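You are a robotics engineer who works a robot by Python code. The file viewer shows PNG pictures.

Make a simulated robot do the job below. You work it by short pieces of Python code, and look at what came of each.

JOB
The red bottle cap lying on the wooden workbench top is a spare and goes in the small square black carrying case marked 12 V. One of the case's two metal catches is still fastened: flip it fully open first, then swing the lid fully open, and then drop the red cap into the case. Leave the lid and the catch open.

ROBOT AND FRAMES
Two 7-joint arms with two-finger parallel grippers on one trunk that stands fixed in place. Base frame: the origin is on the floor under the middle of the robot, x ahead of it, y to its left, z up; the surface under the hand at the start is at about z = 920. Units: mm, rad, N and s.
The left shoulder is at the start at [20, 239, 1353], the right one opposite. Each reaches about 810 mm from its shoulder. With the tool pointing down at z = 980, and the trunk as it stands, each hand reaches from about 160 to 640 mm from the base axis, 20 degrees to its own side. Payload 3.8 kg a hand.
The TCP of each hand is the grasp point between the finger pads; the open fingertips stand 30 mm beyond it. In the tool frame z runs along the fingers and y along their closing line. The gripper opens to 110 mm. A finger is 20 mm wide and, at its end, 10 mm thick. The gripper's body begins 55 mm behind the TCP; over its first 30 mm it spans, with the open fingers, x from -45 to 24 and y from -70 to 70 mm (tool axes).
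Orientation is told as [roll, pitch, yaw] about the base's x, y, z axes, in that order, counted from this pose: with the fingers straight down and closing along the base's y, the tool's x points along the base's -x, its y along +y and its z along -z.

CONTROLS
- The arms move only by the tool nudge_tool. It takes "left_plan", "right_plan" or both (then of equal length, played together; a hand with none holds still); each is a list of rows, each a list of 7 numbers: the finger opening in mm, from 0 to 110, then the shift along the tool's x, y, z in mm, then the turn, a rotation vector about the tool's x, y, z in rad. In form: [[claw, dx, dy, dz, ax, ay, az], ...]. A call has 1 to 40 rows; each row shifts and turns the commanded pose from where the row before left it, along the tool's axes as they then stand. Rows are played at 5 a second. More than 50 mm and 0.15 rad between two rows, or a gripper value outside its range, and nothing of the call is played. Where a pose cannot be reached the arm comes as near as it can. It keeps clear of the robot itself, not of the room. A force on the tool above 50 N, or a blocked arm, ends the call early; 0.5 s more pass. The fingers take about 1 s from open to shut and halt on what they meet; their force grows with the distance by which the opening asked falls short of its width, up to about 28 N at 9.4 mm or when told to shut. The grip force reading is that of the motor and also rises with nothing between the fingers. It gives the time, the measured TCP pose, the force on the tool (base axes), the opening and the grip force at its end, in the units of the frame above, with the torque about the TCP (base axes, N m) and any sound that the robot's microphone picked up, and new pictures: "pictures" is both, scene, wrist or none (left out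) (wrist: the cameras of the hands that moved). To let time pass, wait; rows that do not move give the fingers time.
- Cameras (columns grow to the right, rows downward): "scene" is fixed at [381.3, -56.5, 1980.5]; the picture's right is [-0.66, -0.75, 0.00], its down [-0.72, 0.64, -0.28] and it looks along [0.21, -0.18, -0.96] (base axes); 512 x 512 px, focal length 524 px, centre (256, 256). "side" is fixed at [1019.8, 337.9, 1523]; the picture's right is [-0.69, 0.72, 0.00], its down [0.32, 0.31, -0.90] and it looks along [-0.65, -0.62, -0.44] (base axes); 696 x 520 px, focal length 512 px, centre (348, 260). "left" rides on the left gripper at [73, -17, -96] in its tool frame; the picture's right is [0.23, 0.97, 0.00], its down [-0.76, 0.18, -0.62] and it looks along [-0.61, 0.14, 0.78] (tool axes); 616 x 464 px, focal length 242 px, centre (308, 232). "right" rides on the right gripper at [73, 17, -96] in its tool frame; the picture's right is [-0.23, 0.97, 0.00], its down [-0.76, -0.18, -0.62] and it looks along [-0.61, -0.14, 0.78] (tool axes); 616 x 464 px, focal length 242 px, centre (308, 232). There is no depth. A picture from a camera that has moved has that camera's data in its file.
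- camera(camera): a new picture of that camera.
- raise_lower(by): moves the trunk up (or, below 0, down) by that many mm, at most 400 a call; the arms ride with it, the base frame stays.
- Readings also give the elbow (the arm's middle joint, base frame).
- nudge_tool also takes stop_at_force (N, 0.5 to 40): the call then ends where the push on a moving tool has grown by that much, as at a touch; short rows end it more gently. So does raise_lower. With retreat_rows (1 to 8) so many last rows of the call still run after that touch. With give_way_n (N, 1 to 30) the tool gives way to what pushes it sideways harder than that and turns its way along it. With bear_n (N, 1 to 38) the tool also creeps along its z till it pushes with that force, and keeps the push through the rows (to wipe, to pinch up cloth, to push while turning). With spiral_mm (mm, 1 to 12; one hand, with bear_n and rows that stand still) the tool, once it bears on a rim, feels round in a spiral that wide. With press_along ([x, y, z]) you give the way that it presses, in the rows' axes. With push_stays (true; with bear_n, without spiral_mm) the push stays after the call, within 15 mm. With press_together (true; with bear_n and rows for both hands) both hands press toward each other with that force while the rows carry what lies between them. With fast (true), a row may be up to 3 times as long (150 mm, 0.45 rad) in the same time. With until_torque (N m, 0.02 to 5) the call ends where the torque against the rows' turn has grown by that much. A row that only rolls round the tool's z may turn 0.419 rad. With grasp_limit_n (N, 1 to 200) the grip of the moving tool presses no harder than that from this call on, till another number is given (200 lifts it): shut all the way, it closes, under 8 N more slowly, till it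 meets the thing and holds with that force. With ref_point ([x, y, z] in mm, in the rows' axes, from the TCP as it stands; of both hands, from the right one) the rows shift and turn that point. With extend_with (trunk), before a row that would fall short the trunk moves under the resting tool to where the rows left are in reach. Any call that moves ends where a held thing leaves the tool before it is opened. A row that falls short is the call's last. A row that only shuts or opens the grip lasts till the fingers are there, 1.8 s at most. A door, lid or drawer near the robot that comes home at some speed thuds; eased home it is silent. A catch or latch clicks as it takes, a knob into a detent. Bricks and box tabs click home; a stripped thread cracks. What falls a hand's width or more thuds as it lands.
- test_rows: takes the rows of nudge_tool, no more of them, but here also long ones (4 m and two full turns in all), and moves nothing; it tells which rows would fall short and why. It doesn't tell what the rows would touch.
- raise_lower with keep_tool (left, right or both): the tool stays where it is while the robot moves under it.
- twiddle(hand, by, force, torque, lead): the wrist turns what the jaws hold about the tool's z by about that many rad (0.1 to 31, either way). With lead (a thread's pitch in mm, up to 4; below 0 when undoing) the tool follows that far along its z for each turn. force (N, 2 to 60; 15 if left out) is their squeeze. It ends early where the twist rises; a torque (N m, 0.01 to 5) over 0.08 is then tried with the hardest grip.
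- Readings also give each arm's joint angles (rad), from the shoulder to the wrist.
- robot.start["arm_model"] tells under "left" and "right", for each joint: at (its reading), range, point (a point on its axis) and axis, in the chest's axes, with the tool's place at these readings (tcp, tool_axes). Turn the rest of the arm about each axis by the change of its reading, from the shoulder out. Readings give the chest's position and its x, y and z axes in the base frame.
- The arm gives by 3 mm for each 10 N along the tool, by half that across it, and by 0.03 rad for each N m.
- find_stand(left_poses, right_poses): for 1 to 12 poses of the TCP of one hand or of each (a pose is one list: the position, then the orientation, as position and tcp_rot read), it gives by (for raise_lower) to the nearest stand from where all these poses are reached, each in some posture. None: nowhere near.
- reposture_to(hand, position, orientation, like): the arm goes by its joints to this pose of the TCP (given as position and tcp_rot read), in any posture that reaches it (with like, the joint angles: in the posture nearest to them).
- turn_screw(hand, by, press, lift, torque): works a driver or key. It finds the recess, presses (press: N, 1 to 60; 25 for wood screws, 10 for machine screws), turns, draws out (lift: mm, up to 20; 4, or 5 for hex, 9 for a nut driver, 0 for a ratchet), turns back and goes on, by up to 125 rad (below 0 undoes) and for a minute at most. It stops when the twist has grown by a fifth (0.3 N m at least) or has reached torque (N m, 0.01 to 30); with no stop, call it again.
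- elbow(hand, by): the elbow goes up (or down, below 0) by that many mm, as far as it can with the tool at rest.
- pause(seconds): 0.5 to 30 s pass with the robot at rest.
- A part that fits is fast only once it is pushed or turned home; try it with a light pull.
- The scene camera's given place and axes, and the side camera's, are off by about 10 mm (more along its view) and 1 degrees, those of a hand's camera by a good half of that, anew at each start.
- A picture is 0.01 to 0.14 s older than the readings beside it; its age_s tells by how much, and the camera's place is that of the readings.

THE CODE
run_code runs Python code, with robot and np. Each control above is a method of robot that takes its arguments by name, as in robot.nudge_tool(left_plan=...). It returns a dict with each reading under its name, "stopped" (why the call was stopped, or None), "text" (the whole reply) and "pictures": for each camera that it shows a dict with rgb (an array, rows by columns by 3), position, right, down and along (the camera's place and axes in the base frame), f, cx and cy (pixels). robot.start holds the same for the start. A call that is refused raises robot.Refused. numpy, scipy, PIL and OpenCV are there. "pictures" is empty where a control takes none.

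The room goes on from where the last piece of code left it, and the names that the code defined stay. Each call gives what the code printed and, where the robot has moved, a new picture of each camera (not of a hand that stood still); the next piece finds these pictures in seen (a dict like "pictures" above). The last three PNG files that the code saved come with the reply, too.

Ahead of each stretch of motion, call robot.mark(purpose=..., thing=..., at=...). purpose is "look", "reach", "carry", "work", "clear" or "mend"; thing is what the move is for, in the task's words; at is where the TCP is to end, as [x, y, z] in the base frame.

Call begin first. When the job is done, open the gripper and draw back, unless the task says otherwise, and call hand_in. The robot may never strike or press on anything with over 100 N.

Request:
begin()

```text
The code runs in /workdir/runs/start0.
clock: 0.0
left_position: [415.9, 74.1, 1367.9]
left_tcp_rot: [0.001, 0.0, 0.0]
left_wrist_force: [-0.8, 0.7, 0.2]
left_torque: [0.01, 0.0, -0.01]
left_width: 110.2
left_gripper_force: 0.1
left_joint angles: [1.874, 0.393, -1.337, 1.606, -1.262, 1.899, -1.843]
left_elbow: [311.7, 337.7, 1452.6]
right_position: [379.1, -351.6, 1400.5]
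right_tcp_rot: [-0.001, 0.001, -0.002]
right_wrist_force: [0.6, -1.1, 0.7]
right_torque: [-0.02, -0.02, 0.0]
right_width: 109.9
right_gripper_force: 0.0
right_joint angles: [-0.309, 2.258, 0.607, 1.744, -0.894, 1.634, -2.628]
right_elbow: [106.1, -477.7, 1551.5]
trunk travel left (down, up): [-450.0, 120.0]
chest position: [0.5, -0.7, 1353.1]
chest axes: [[1.0, 0.0, 0.0], [0.0, 1.0, 0.0], [0.0, 0.0, 1.0]]
at 0 s; pictures: scene, right, left, side
```

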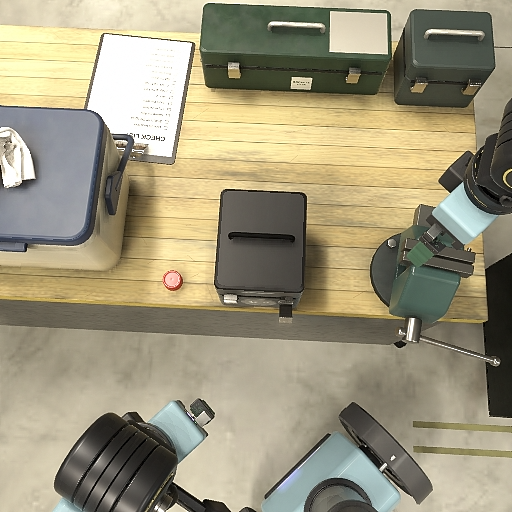

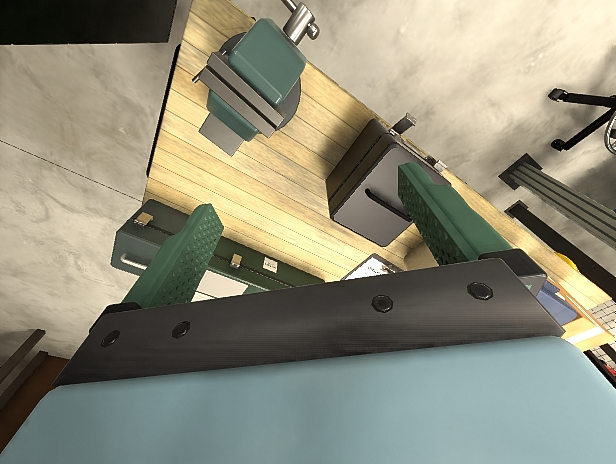

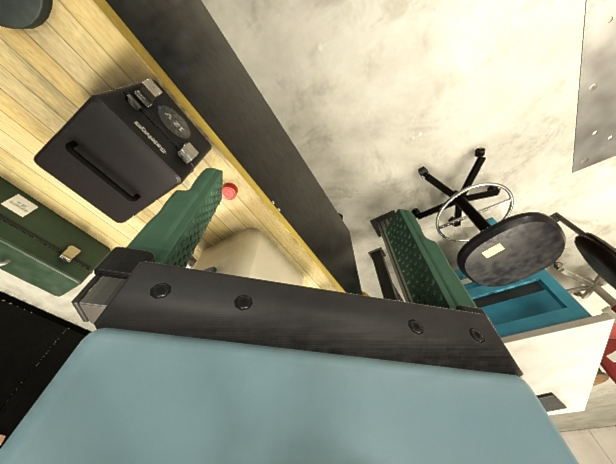

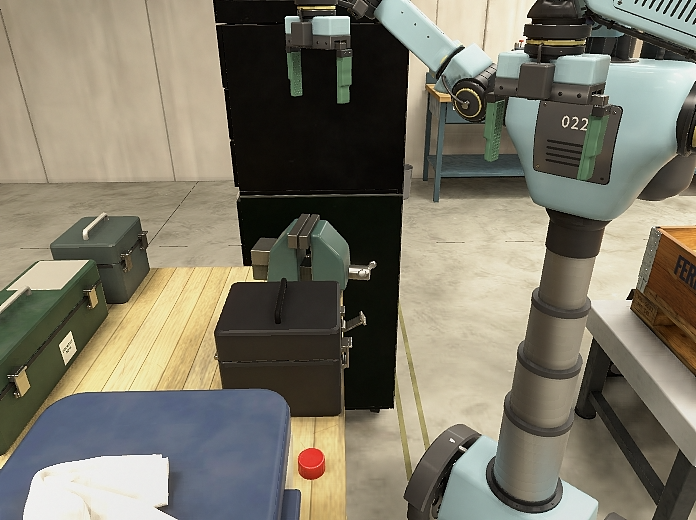

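```python
from PIL import Image
import numpy as np
P=robot.start['pictures']
for k,v in P.items():
    print(k,{a:b for a,b in v.items() if a!='rgb'})
print(robot.start.keys())
print(robot.start['arm_model'])
def crop(p,box,s,name):
    im=Image.fromarray(np.asarray(p['rgb']).astype(np.uint8)).crop(box)
    im=im.resize((im.width*s,im.height*s),Image.LANCZOS); im.save(name)
crop(P['scene'],(150,170,330,340),6,'a.png')
crop(P['side'],(200,260,400,500),5,'b.png')
crop(P['left'],(20,60,260,240),5,'c.png')
```

```text
scene {'position': array([ 381.3,  -56.5, 1980.5]), 'right': array([-0.6619, -0.7496,  0.    ]), 'down': array([-0.7202,  0.636 , -0.2772]), 'along': array([ 0.2078, -0.1835, -0.9608]), 'f': 523.9, 'cx': 256.0, 'cy': 256.0, 'age_s': 0.032}
right {'position': array([ 304.9, -334.8, 1496.2]), 'right': array([ 2.266e-01,  9.740e-01, -5.000e-04]), 'down': array([ 0.7614, -0.1769,  0.6237]), 'along': array([ 0.6073, -0.1417, -0.7817]), 'f': 242.1, 'cx': 308.0, 'cy': 232.0, 'age_s': 0.048}
left {'position': array([ 341.8,   57.2, 1463.6]), 'right': array([-2.279e-01,  9.737e-01,  3.000e-04]), 'down': array([0.7598, 0.1777, 0.6254]), 'along': array([ 0.6088,  0.1427, -0.7804]), 'f': 242.1, 'cx': 308.0, 'cy': 232.0, 'age_s': 0.052}
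side {'position': array([1019.8,  337.9, 1523. ]), 'right': array([-0.6893,  0.7245,  0.    ]), 'down': array([ 0.3209,  0.3053, -0.8966]), 'along': array([-0.6495, -0.618 , -0.4429]), 'f': 512.1, 'cx': 348.0, 'cy': 260.0, 'age_s': 0.048}
dict_keys(['stopped', 'text', 'clock', 'left_position', 'left_tcp_rot', 'left_wrist_force', 'left_torque', 'left_width', 'left_gripper_force', 'left_joint angles', 'left_elbow', 'right_position', 'right_tcp_rot', 'right_wrist_force', 'right_torque', 'right_width', 'right_gripper_force', 'right_joint angles', 'right_elbow', 'trunk travel left (down, up)', 'chest position', 'chest axes', 'pictures', 'arm_model'])
{'left': {'at': [1.87501, 0.3927, -1.3371, 1.605, -1.26205, 1.89909, -1.84342], 'range': [[-1.15192, 2.96706], [-0.40143, 2.56563], [-2.56563, 2.56563], [0.03491, 2.51327], [-2.86234, 2.86234], [-2.00713, 2.00713], [-3.00197, 3.00197]], 'point': [[20.0, 169.8, 0.0], [20.0, 238.8, 0.0], [105.3, 275.8, 26.8], [312.6, 335.6, 99.1], [363.3, 259.2, 138.3], [415.0, 74.8, 203.6], [415.0, 74.8, 148.6]], 'axis': [[0.0, -1.0, 0.0], [-0.2995, 0.0, 0.9541], [-0.8815, -0.3827, -0.2767], [0.3759, -0.2139, -0.9016], [-0.2554, 0.9114, -0.3227], [0.9629, 0.27, 0.0004], [-0.0005, 0.0003, 1.0]], 'slides': [False, False, False, False, False, False, False], 'tcp': [415.1, 74.7, 13.6], 'tool_axes': [[-1.0, -0.0008, -0.0005], [-0.0008, 1.0, -0.0003], [0.0005, -0.0003, -1.0]]}, 'right': {'at': [-0.3091, 2.25898, 0.60737, 1.74289, -0.89413, 1.63433, -2.62794], 'range': [[-1.15192, 2.96706], [-0.40143, 2.56563], [-2.56563, 2.56563], [0.03491, 2.51327], [-2.86234, 2.86234], [-2.00713, 2.00713], [-3.00197, 3.00197]], 'point': [[20.0, -169.8, 0.0], [20.0, -238.8, 0.0], [38.7, -313.5, 58.5], [109.4, -477.1, 200.1], [202.5, -451.2, 224.7], [378.5, -352.1, 237.6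], [378.5, -352.1, 182.6]], 'axis': [[0.0, -1.0, 0.0], [-0.9526, 0.0, 0.3042], [0.1932, -0.7724, 0.605], [-0.3507, 0.5216, 0.7778], [0.8697, 0.4894, 0.064], [-0.4904, 0.8715, -0.0004], [0.0006, -0.0001, -1.0]], 'slides': [False, False, False, False, False, False, False], 'tcp': [378.6, -352.1, 47.6], 'tool_axes': [[-1.0, 0.0011, -0.0006], [0.0011, 1.0, -0.0001], [0.0006, -0.0001, -1.0]]}}
at 0 s; pictures: a.png, b.png, c.png
```

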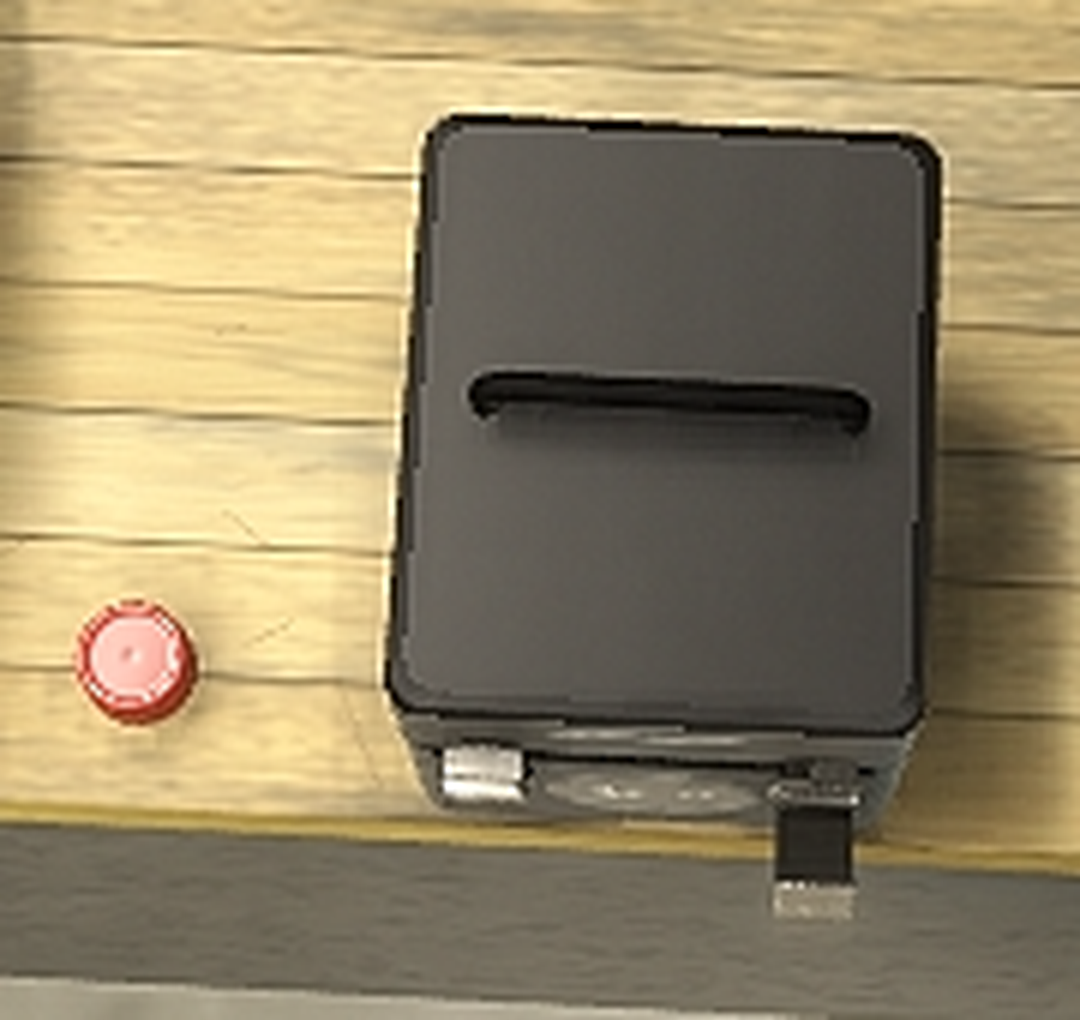

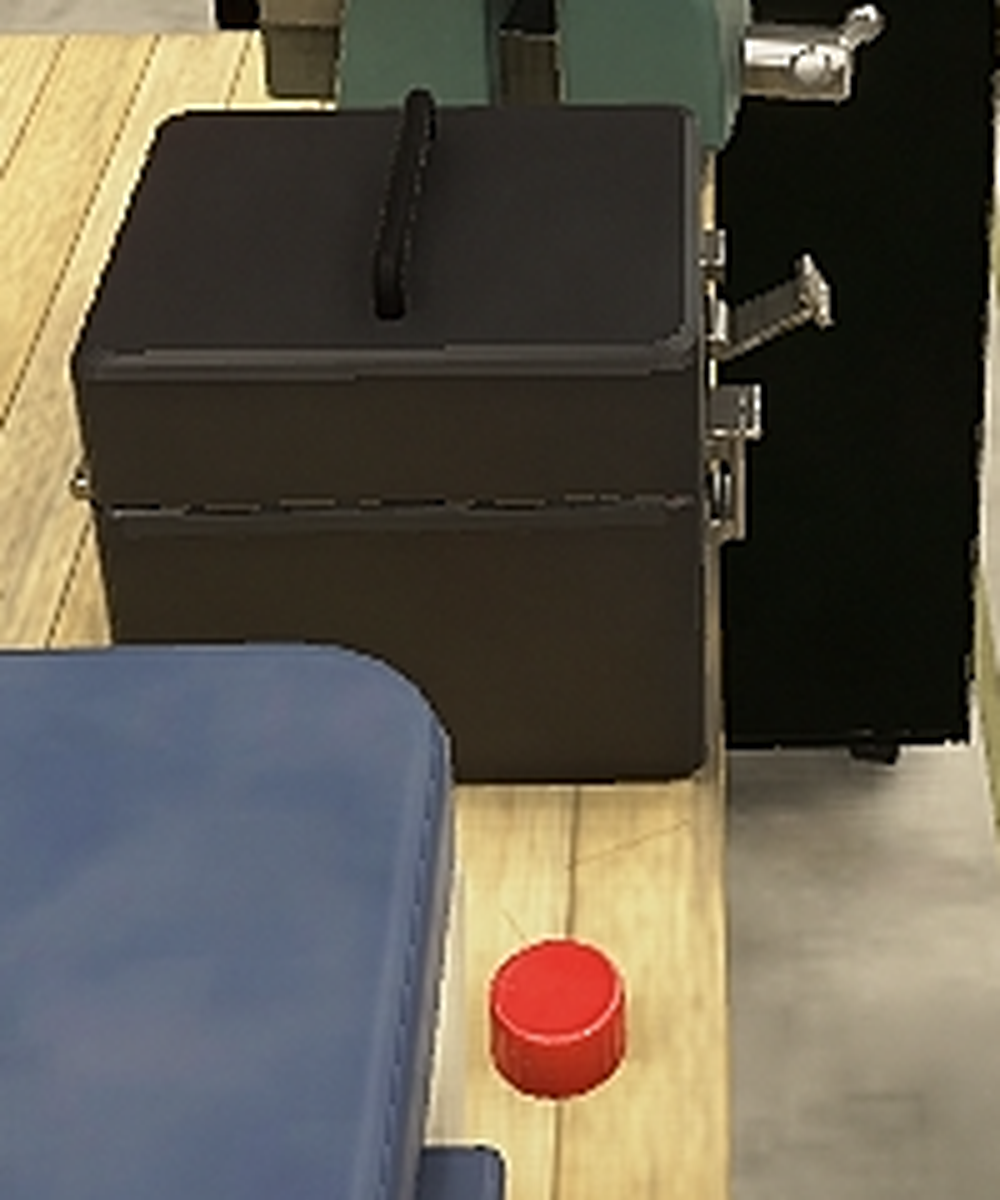

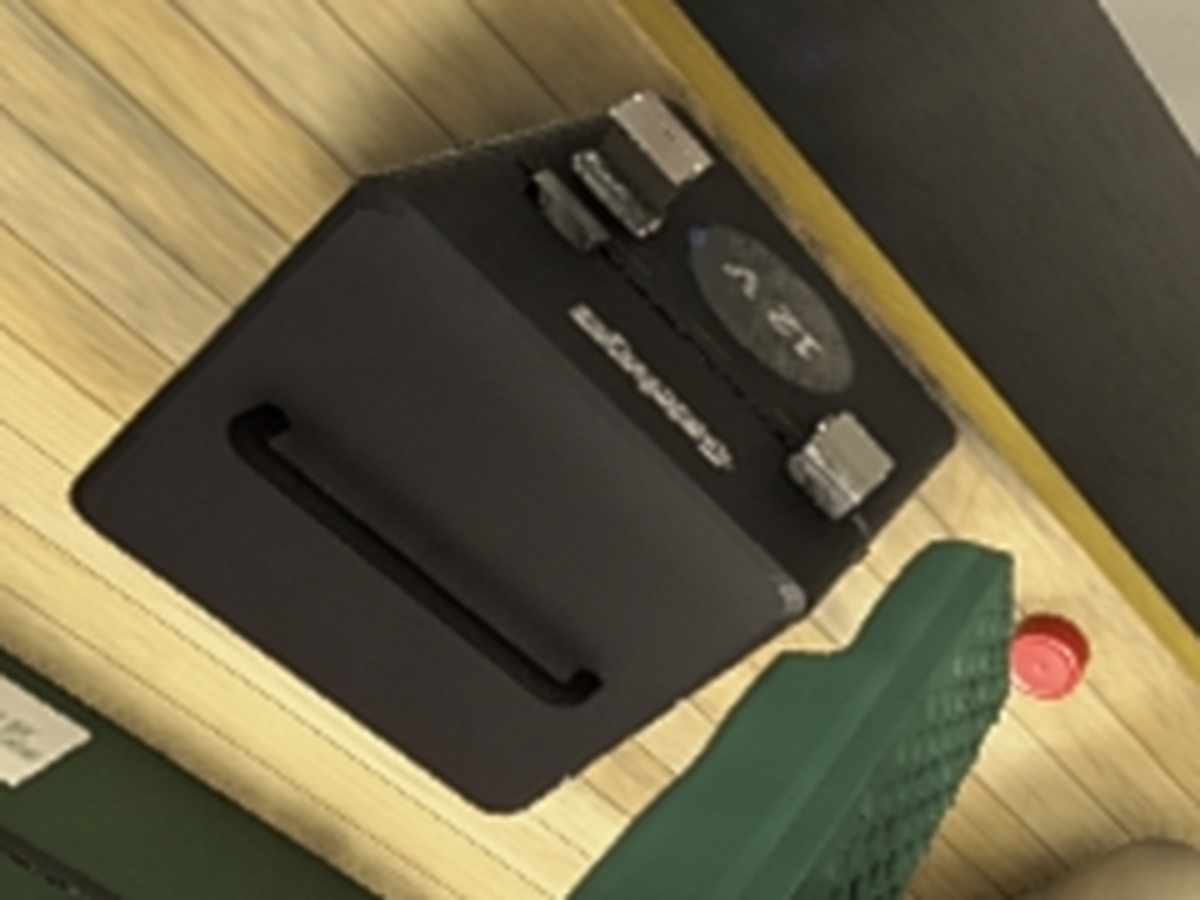

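```python
crop(P['side'],(325,290,385,380),14,'a.png')
crop(P['right'],(310,100,470,260),7,'b.png')
crop(P['left'],(110,70,220,180),10,'c.png')
def ray(p,u,v):
    d=np.array(p['along'])+np.array(p['right'])*(u-p['cx'])/p['f']+np.array(p['down'])*(v-p['cy'])/p['f']
    return np.array(p['position'],float),d/np.linalg.norm(d)
def atz(p,u,v,z):
    o,d=ray(p,u,v); return o+d*(z-o[2])/d[2]
def tri(*obs):
    A=np.zeros((3,3));b=np.zeros(3);rs=[]
    for p,u,v in obs:
        o,d=ray(p,u,v);M=np.eye(3)-np.outer(d,d);A+=M;b+=M@o;rs.append((o,M))
    x=np.linalg.solve(A,b)
    return x.round(1),[round(float(np.linalg.norm(M@(x-o))),1) for o,M in rs]
def proj(p,x):
    d=np.array(x,float)-p['position']; z=d@p['along']
    return np.array([p['cx']+p['f']*(d@p['right'])/z,p['cy']+p['f']*(d@p['down'])/z])
S,D,L,R=P['scene'],P['side'],P['left'],P['right']
print('cap top',tri((S,150+133/6,170+655/6),(D,200+557/5,260+988/5),(L,20+1043/5,60+665/5)))
print('lid FL',tri((S,150+395/6,170+700/6),(D,200+695/5,260+350/5),(L,20+800/5,60+600/5)))
print('lid FR',tri((S,150+915/6,170+725/6),(D,200+690/5,260+108/5),(L,20+365/5,60+190/5)))
print('lid BL',tri((S,150+435/6,170+122/6),(D,200+78/5,260+355/5),(L,20+500/5,60+810/5)))
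print('lid BR',tri((S,150+935/6,170+145/6),(D,200+165/5,260+118/5),(L,20+75/5,60+495/5)))
```

```text
cap top (array([675.2, -76.3, 941. ]), [19.2, 9.8, 11.5])
lid FL (array([ 572.6, -120.7, 1089.8]), [17.6, 10.5, 9.7])
lid FR (array([ 468.6, -227.5, 1089.7]), [18.1, 12.1, 11.1])
lid BL (array([ 700.7, -249.3, 1086.8]), [16.4, 8.4, 13.1])
lid BR (array([ 595.3, -358.6, 1083.2]), [17.2, 10.1, 14.0])
at 0 s; pictures: a.png, b.png, c.png
```

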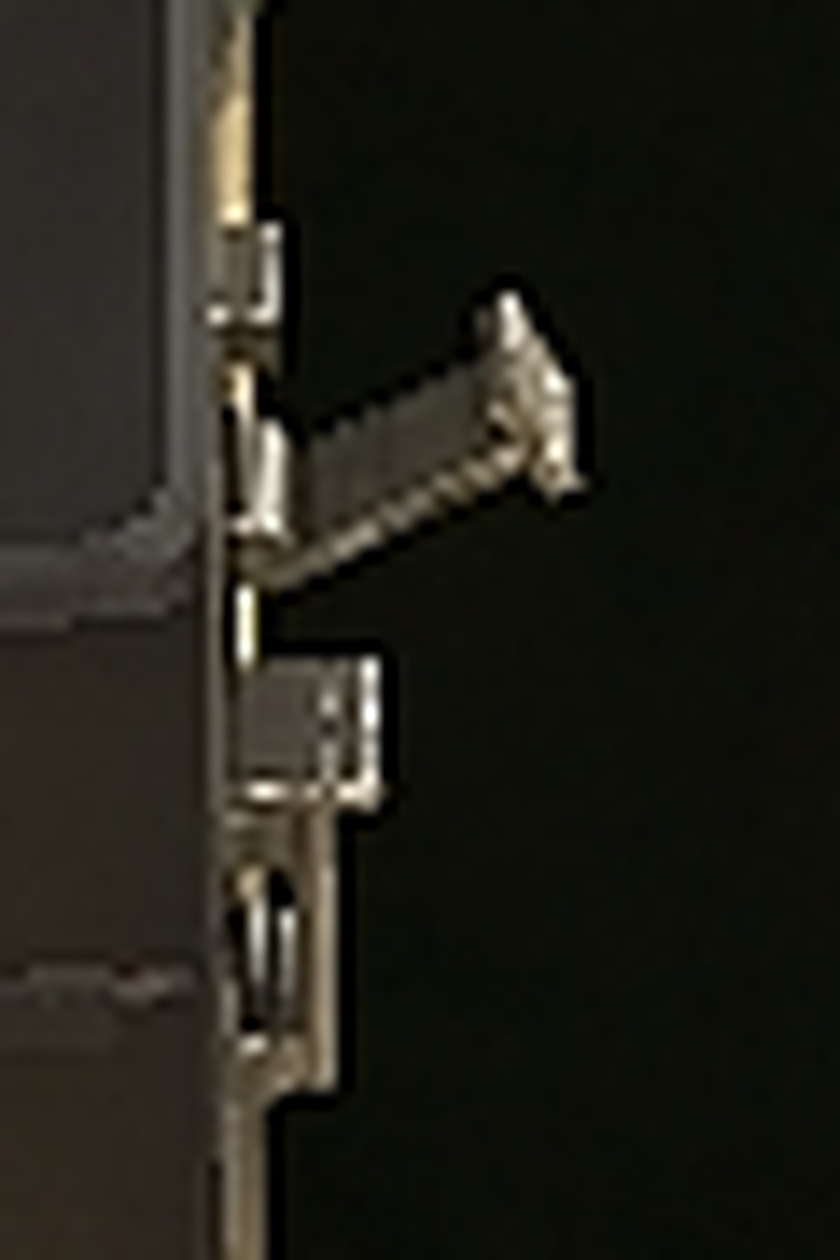

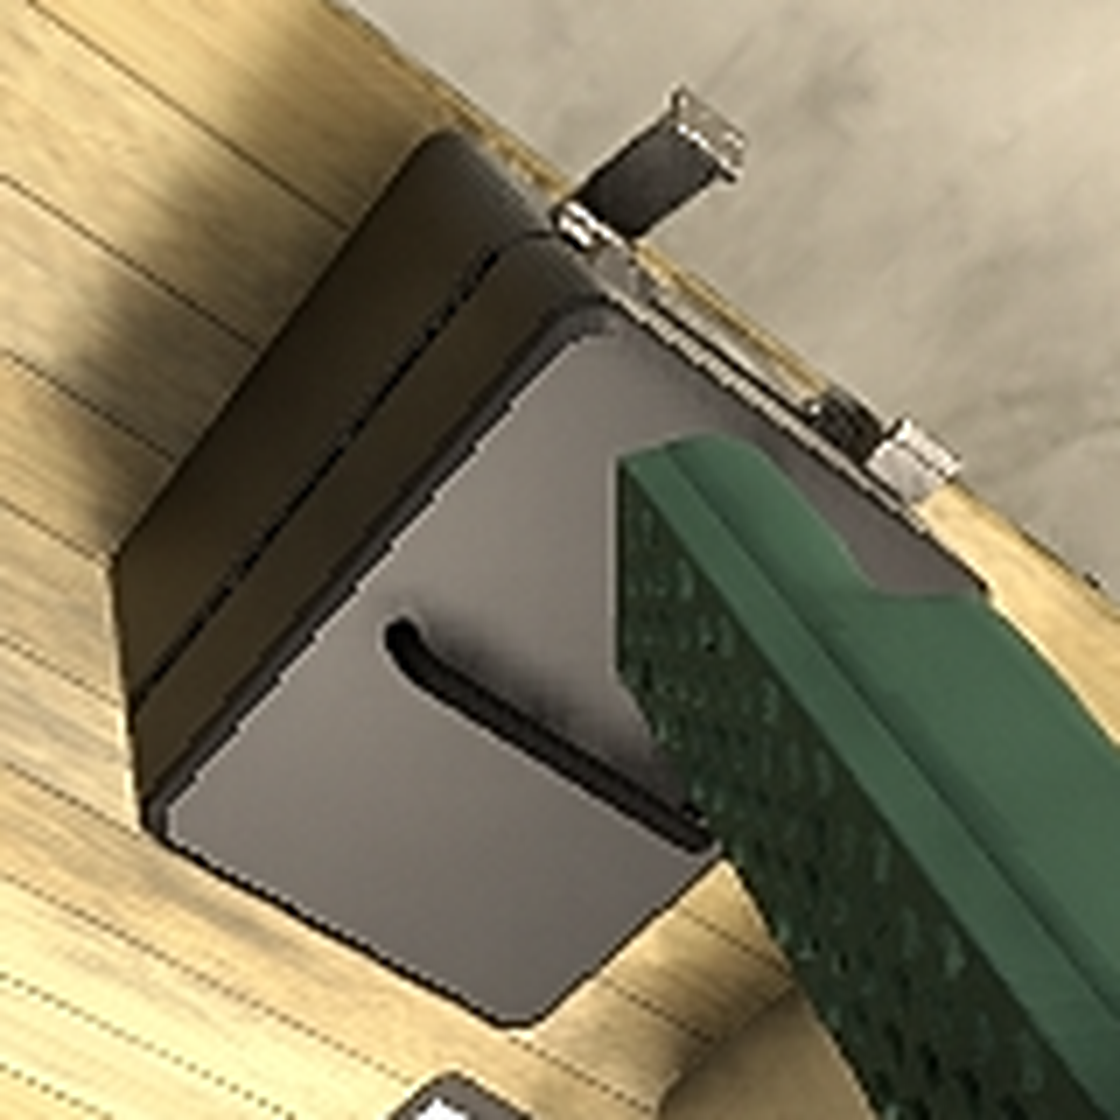

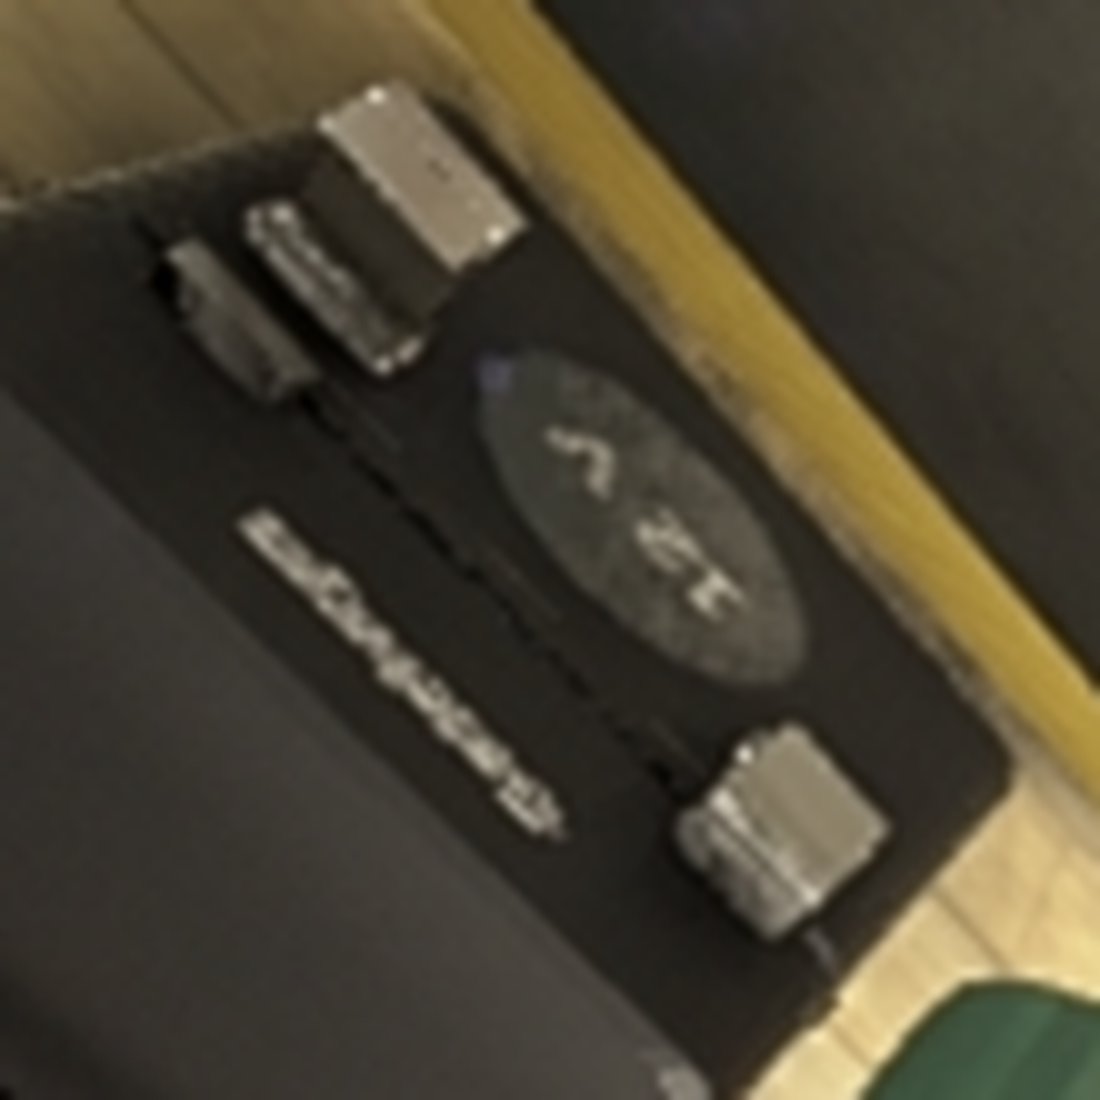

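```python
from PIL import ImageDraw
def gcrop(p,box,s,name,step=10,gamma=1.0,pts=None,lines=None):
    a=np.asarray(p['rgb']).astype(float)/255
    a=(a**gamma*255).astype(np.uint8)
    im=Image.fromarray(a).crop(box); im=im.resize((im.width*s,im.height*s),Image.BICUBIC)
    d=ImageDraw.Draw(im)
    for u in range((box[0]//step+1)*step,box[2],step):
        X=(u-box[0])*s; d.line([X,0,X,8],fill=(0,255,255)); d.text((X+2,8),str(u),fill=(0,255,255))
    for v in range((box[1]//step+1)*step,box[3],step):
        Y=(v-box[1])*s; d.line([0,Y,8,Y],fill=(0,255,255)); d.text((10,Y-4),str(v),fill=(0,255,255))
    if pts is not None:
        for x in pts:
            u,v=proj(p,x); X=(u-box[0])*s;Y=(v-box[1])*s; d.ellipse([X-3,Y-3,X+3,Y+3],outline=(255,0,255))
    if lines is not None:
        for x,y in lines:
            a_=(proj(p,x)-box[:2])*s; b_=(proj(p,y)-box[:2])*s; d.line([*a_,*b_],fill=(255,0,255))
    im.save(name)
gcrop(D,(270,0,630,200),4,'a.png',20,0.8)
gcrop(D,(0,200,400,440),4,'b.png',20,0.7)
gcrop(S,(190,0,512,380),4,'c.png',20,0.8)
```

```text
at 0 s; pictures: a.png, b.png, c.png
```

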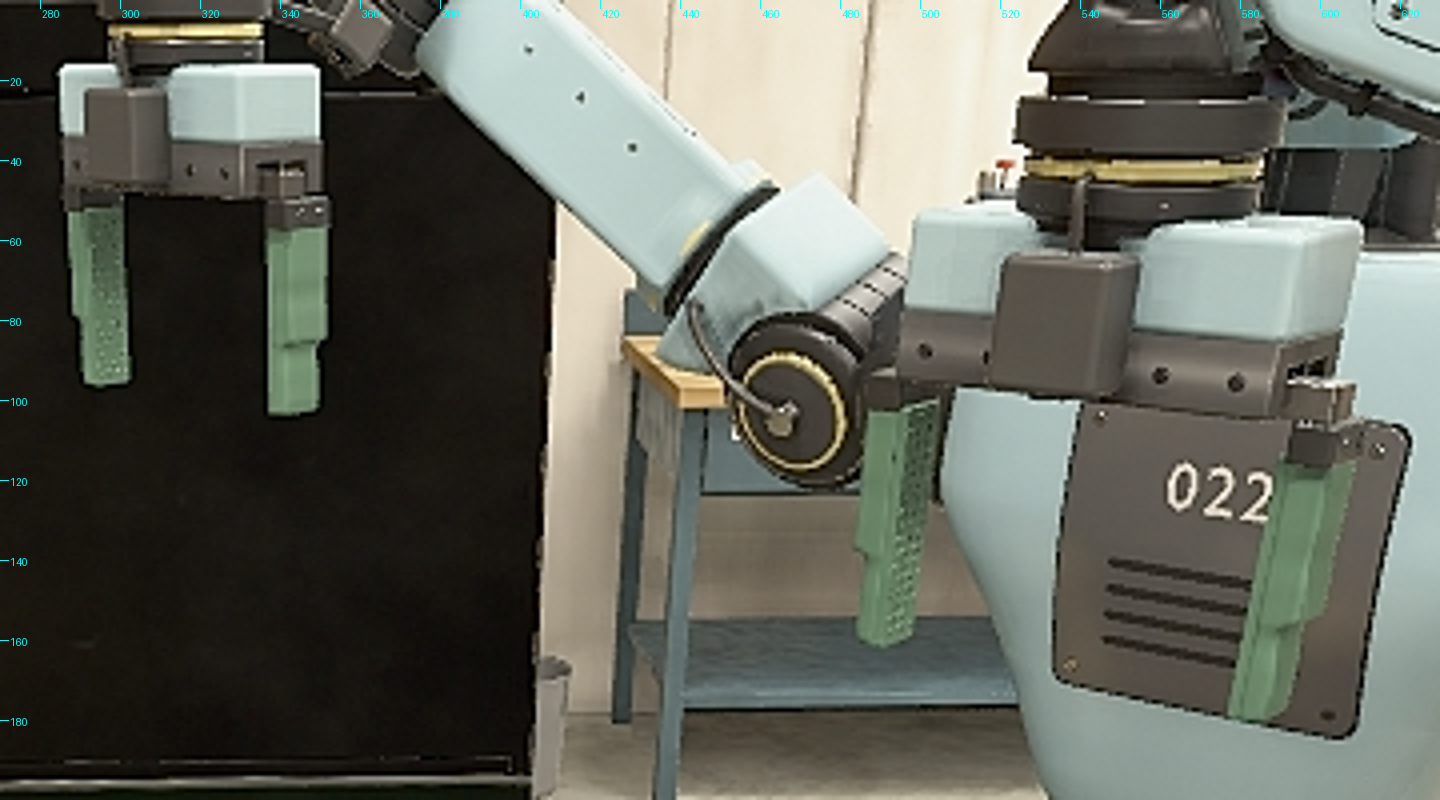

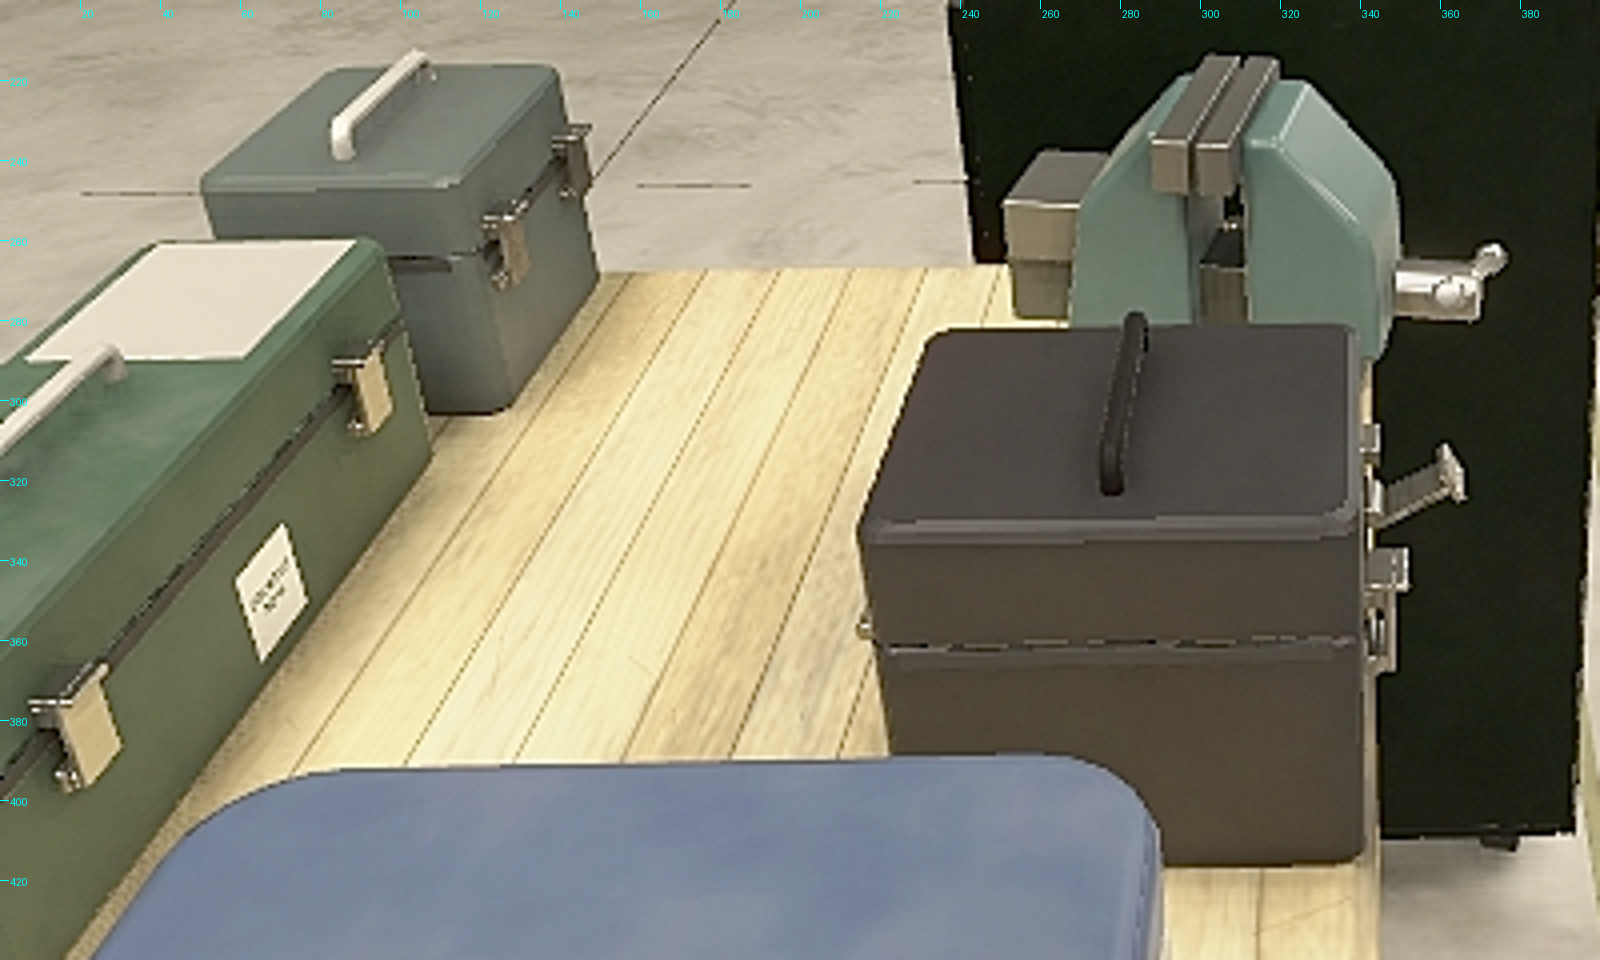

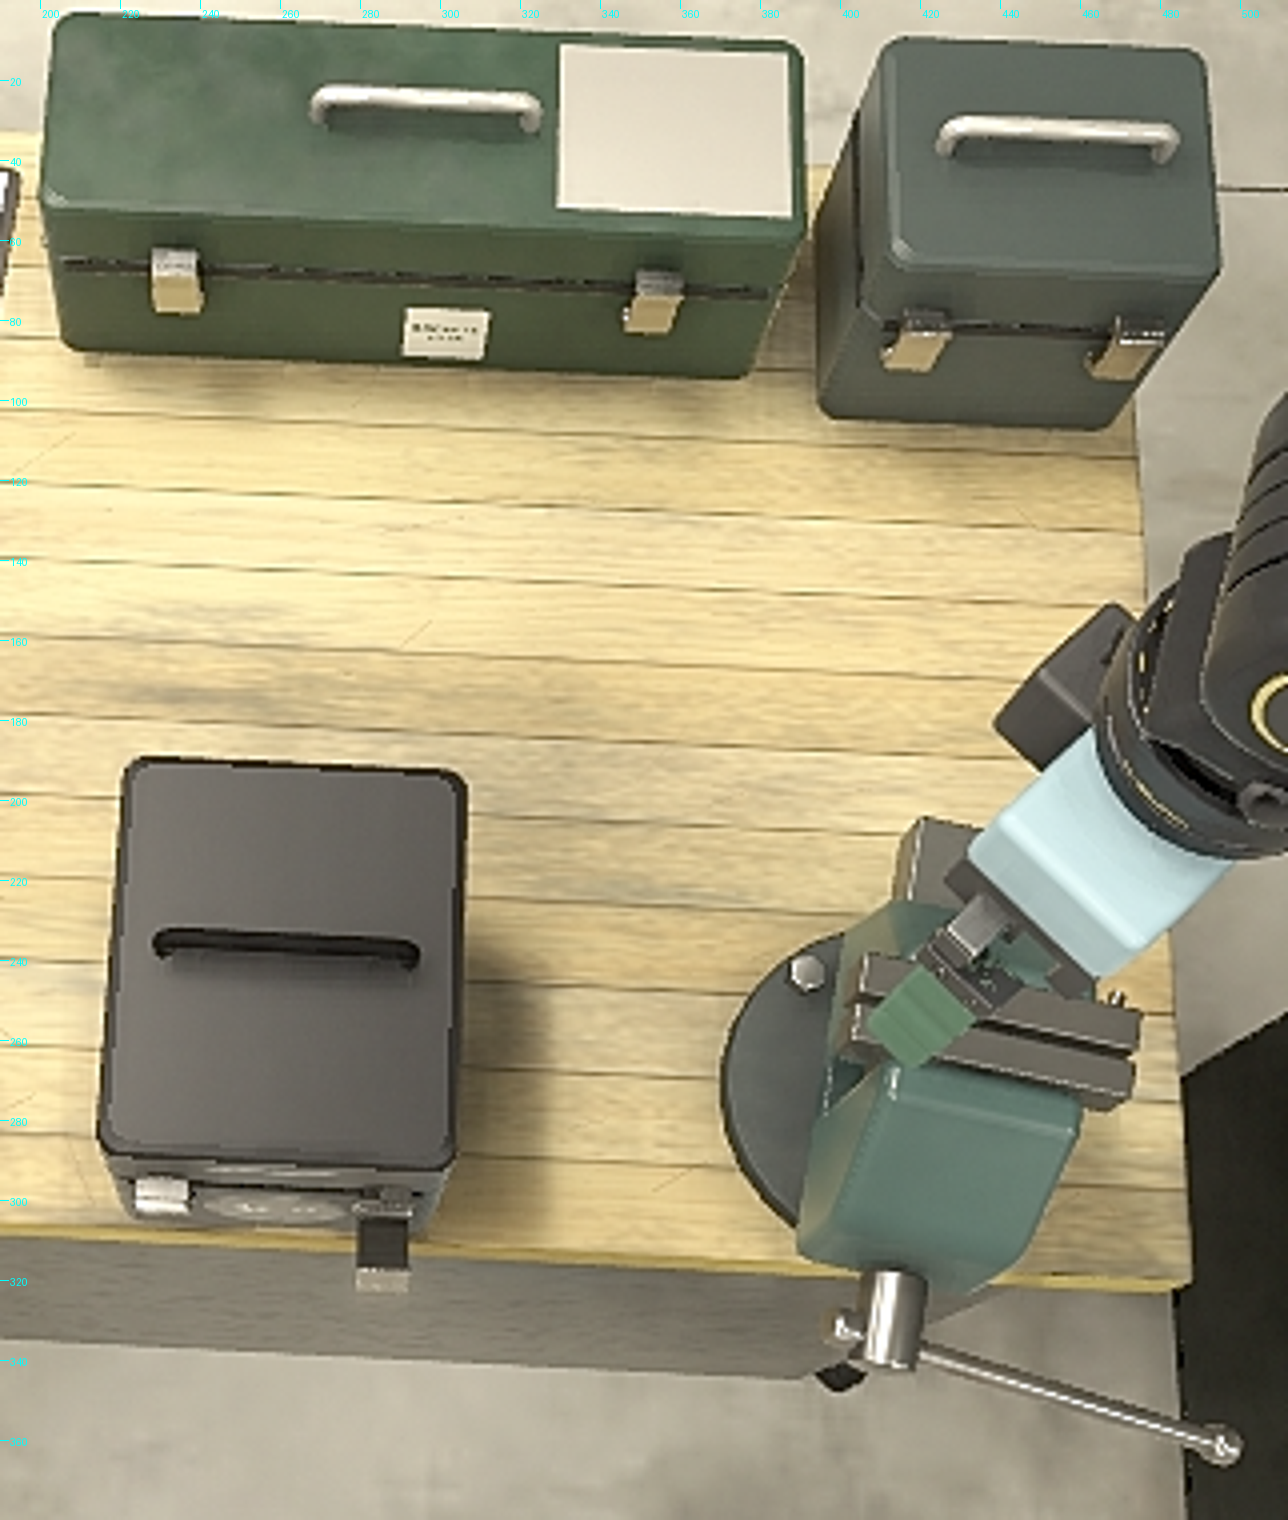

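```python
gcrop(R,(100,0,470,310),4,'a.png',20,0.7)
gcrop(L,(0,60,260,310),5,'b.png',20,0.7)
gcrop(L,(340,180,500,320),6,'c.png',20,0.7)
```

```text
at 0 s; pictures: a.png, b.png, c.png
```

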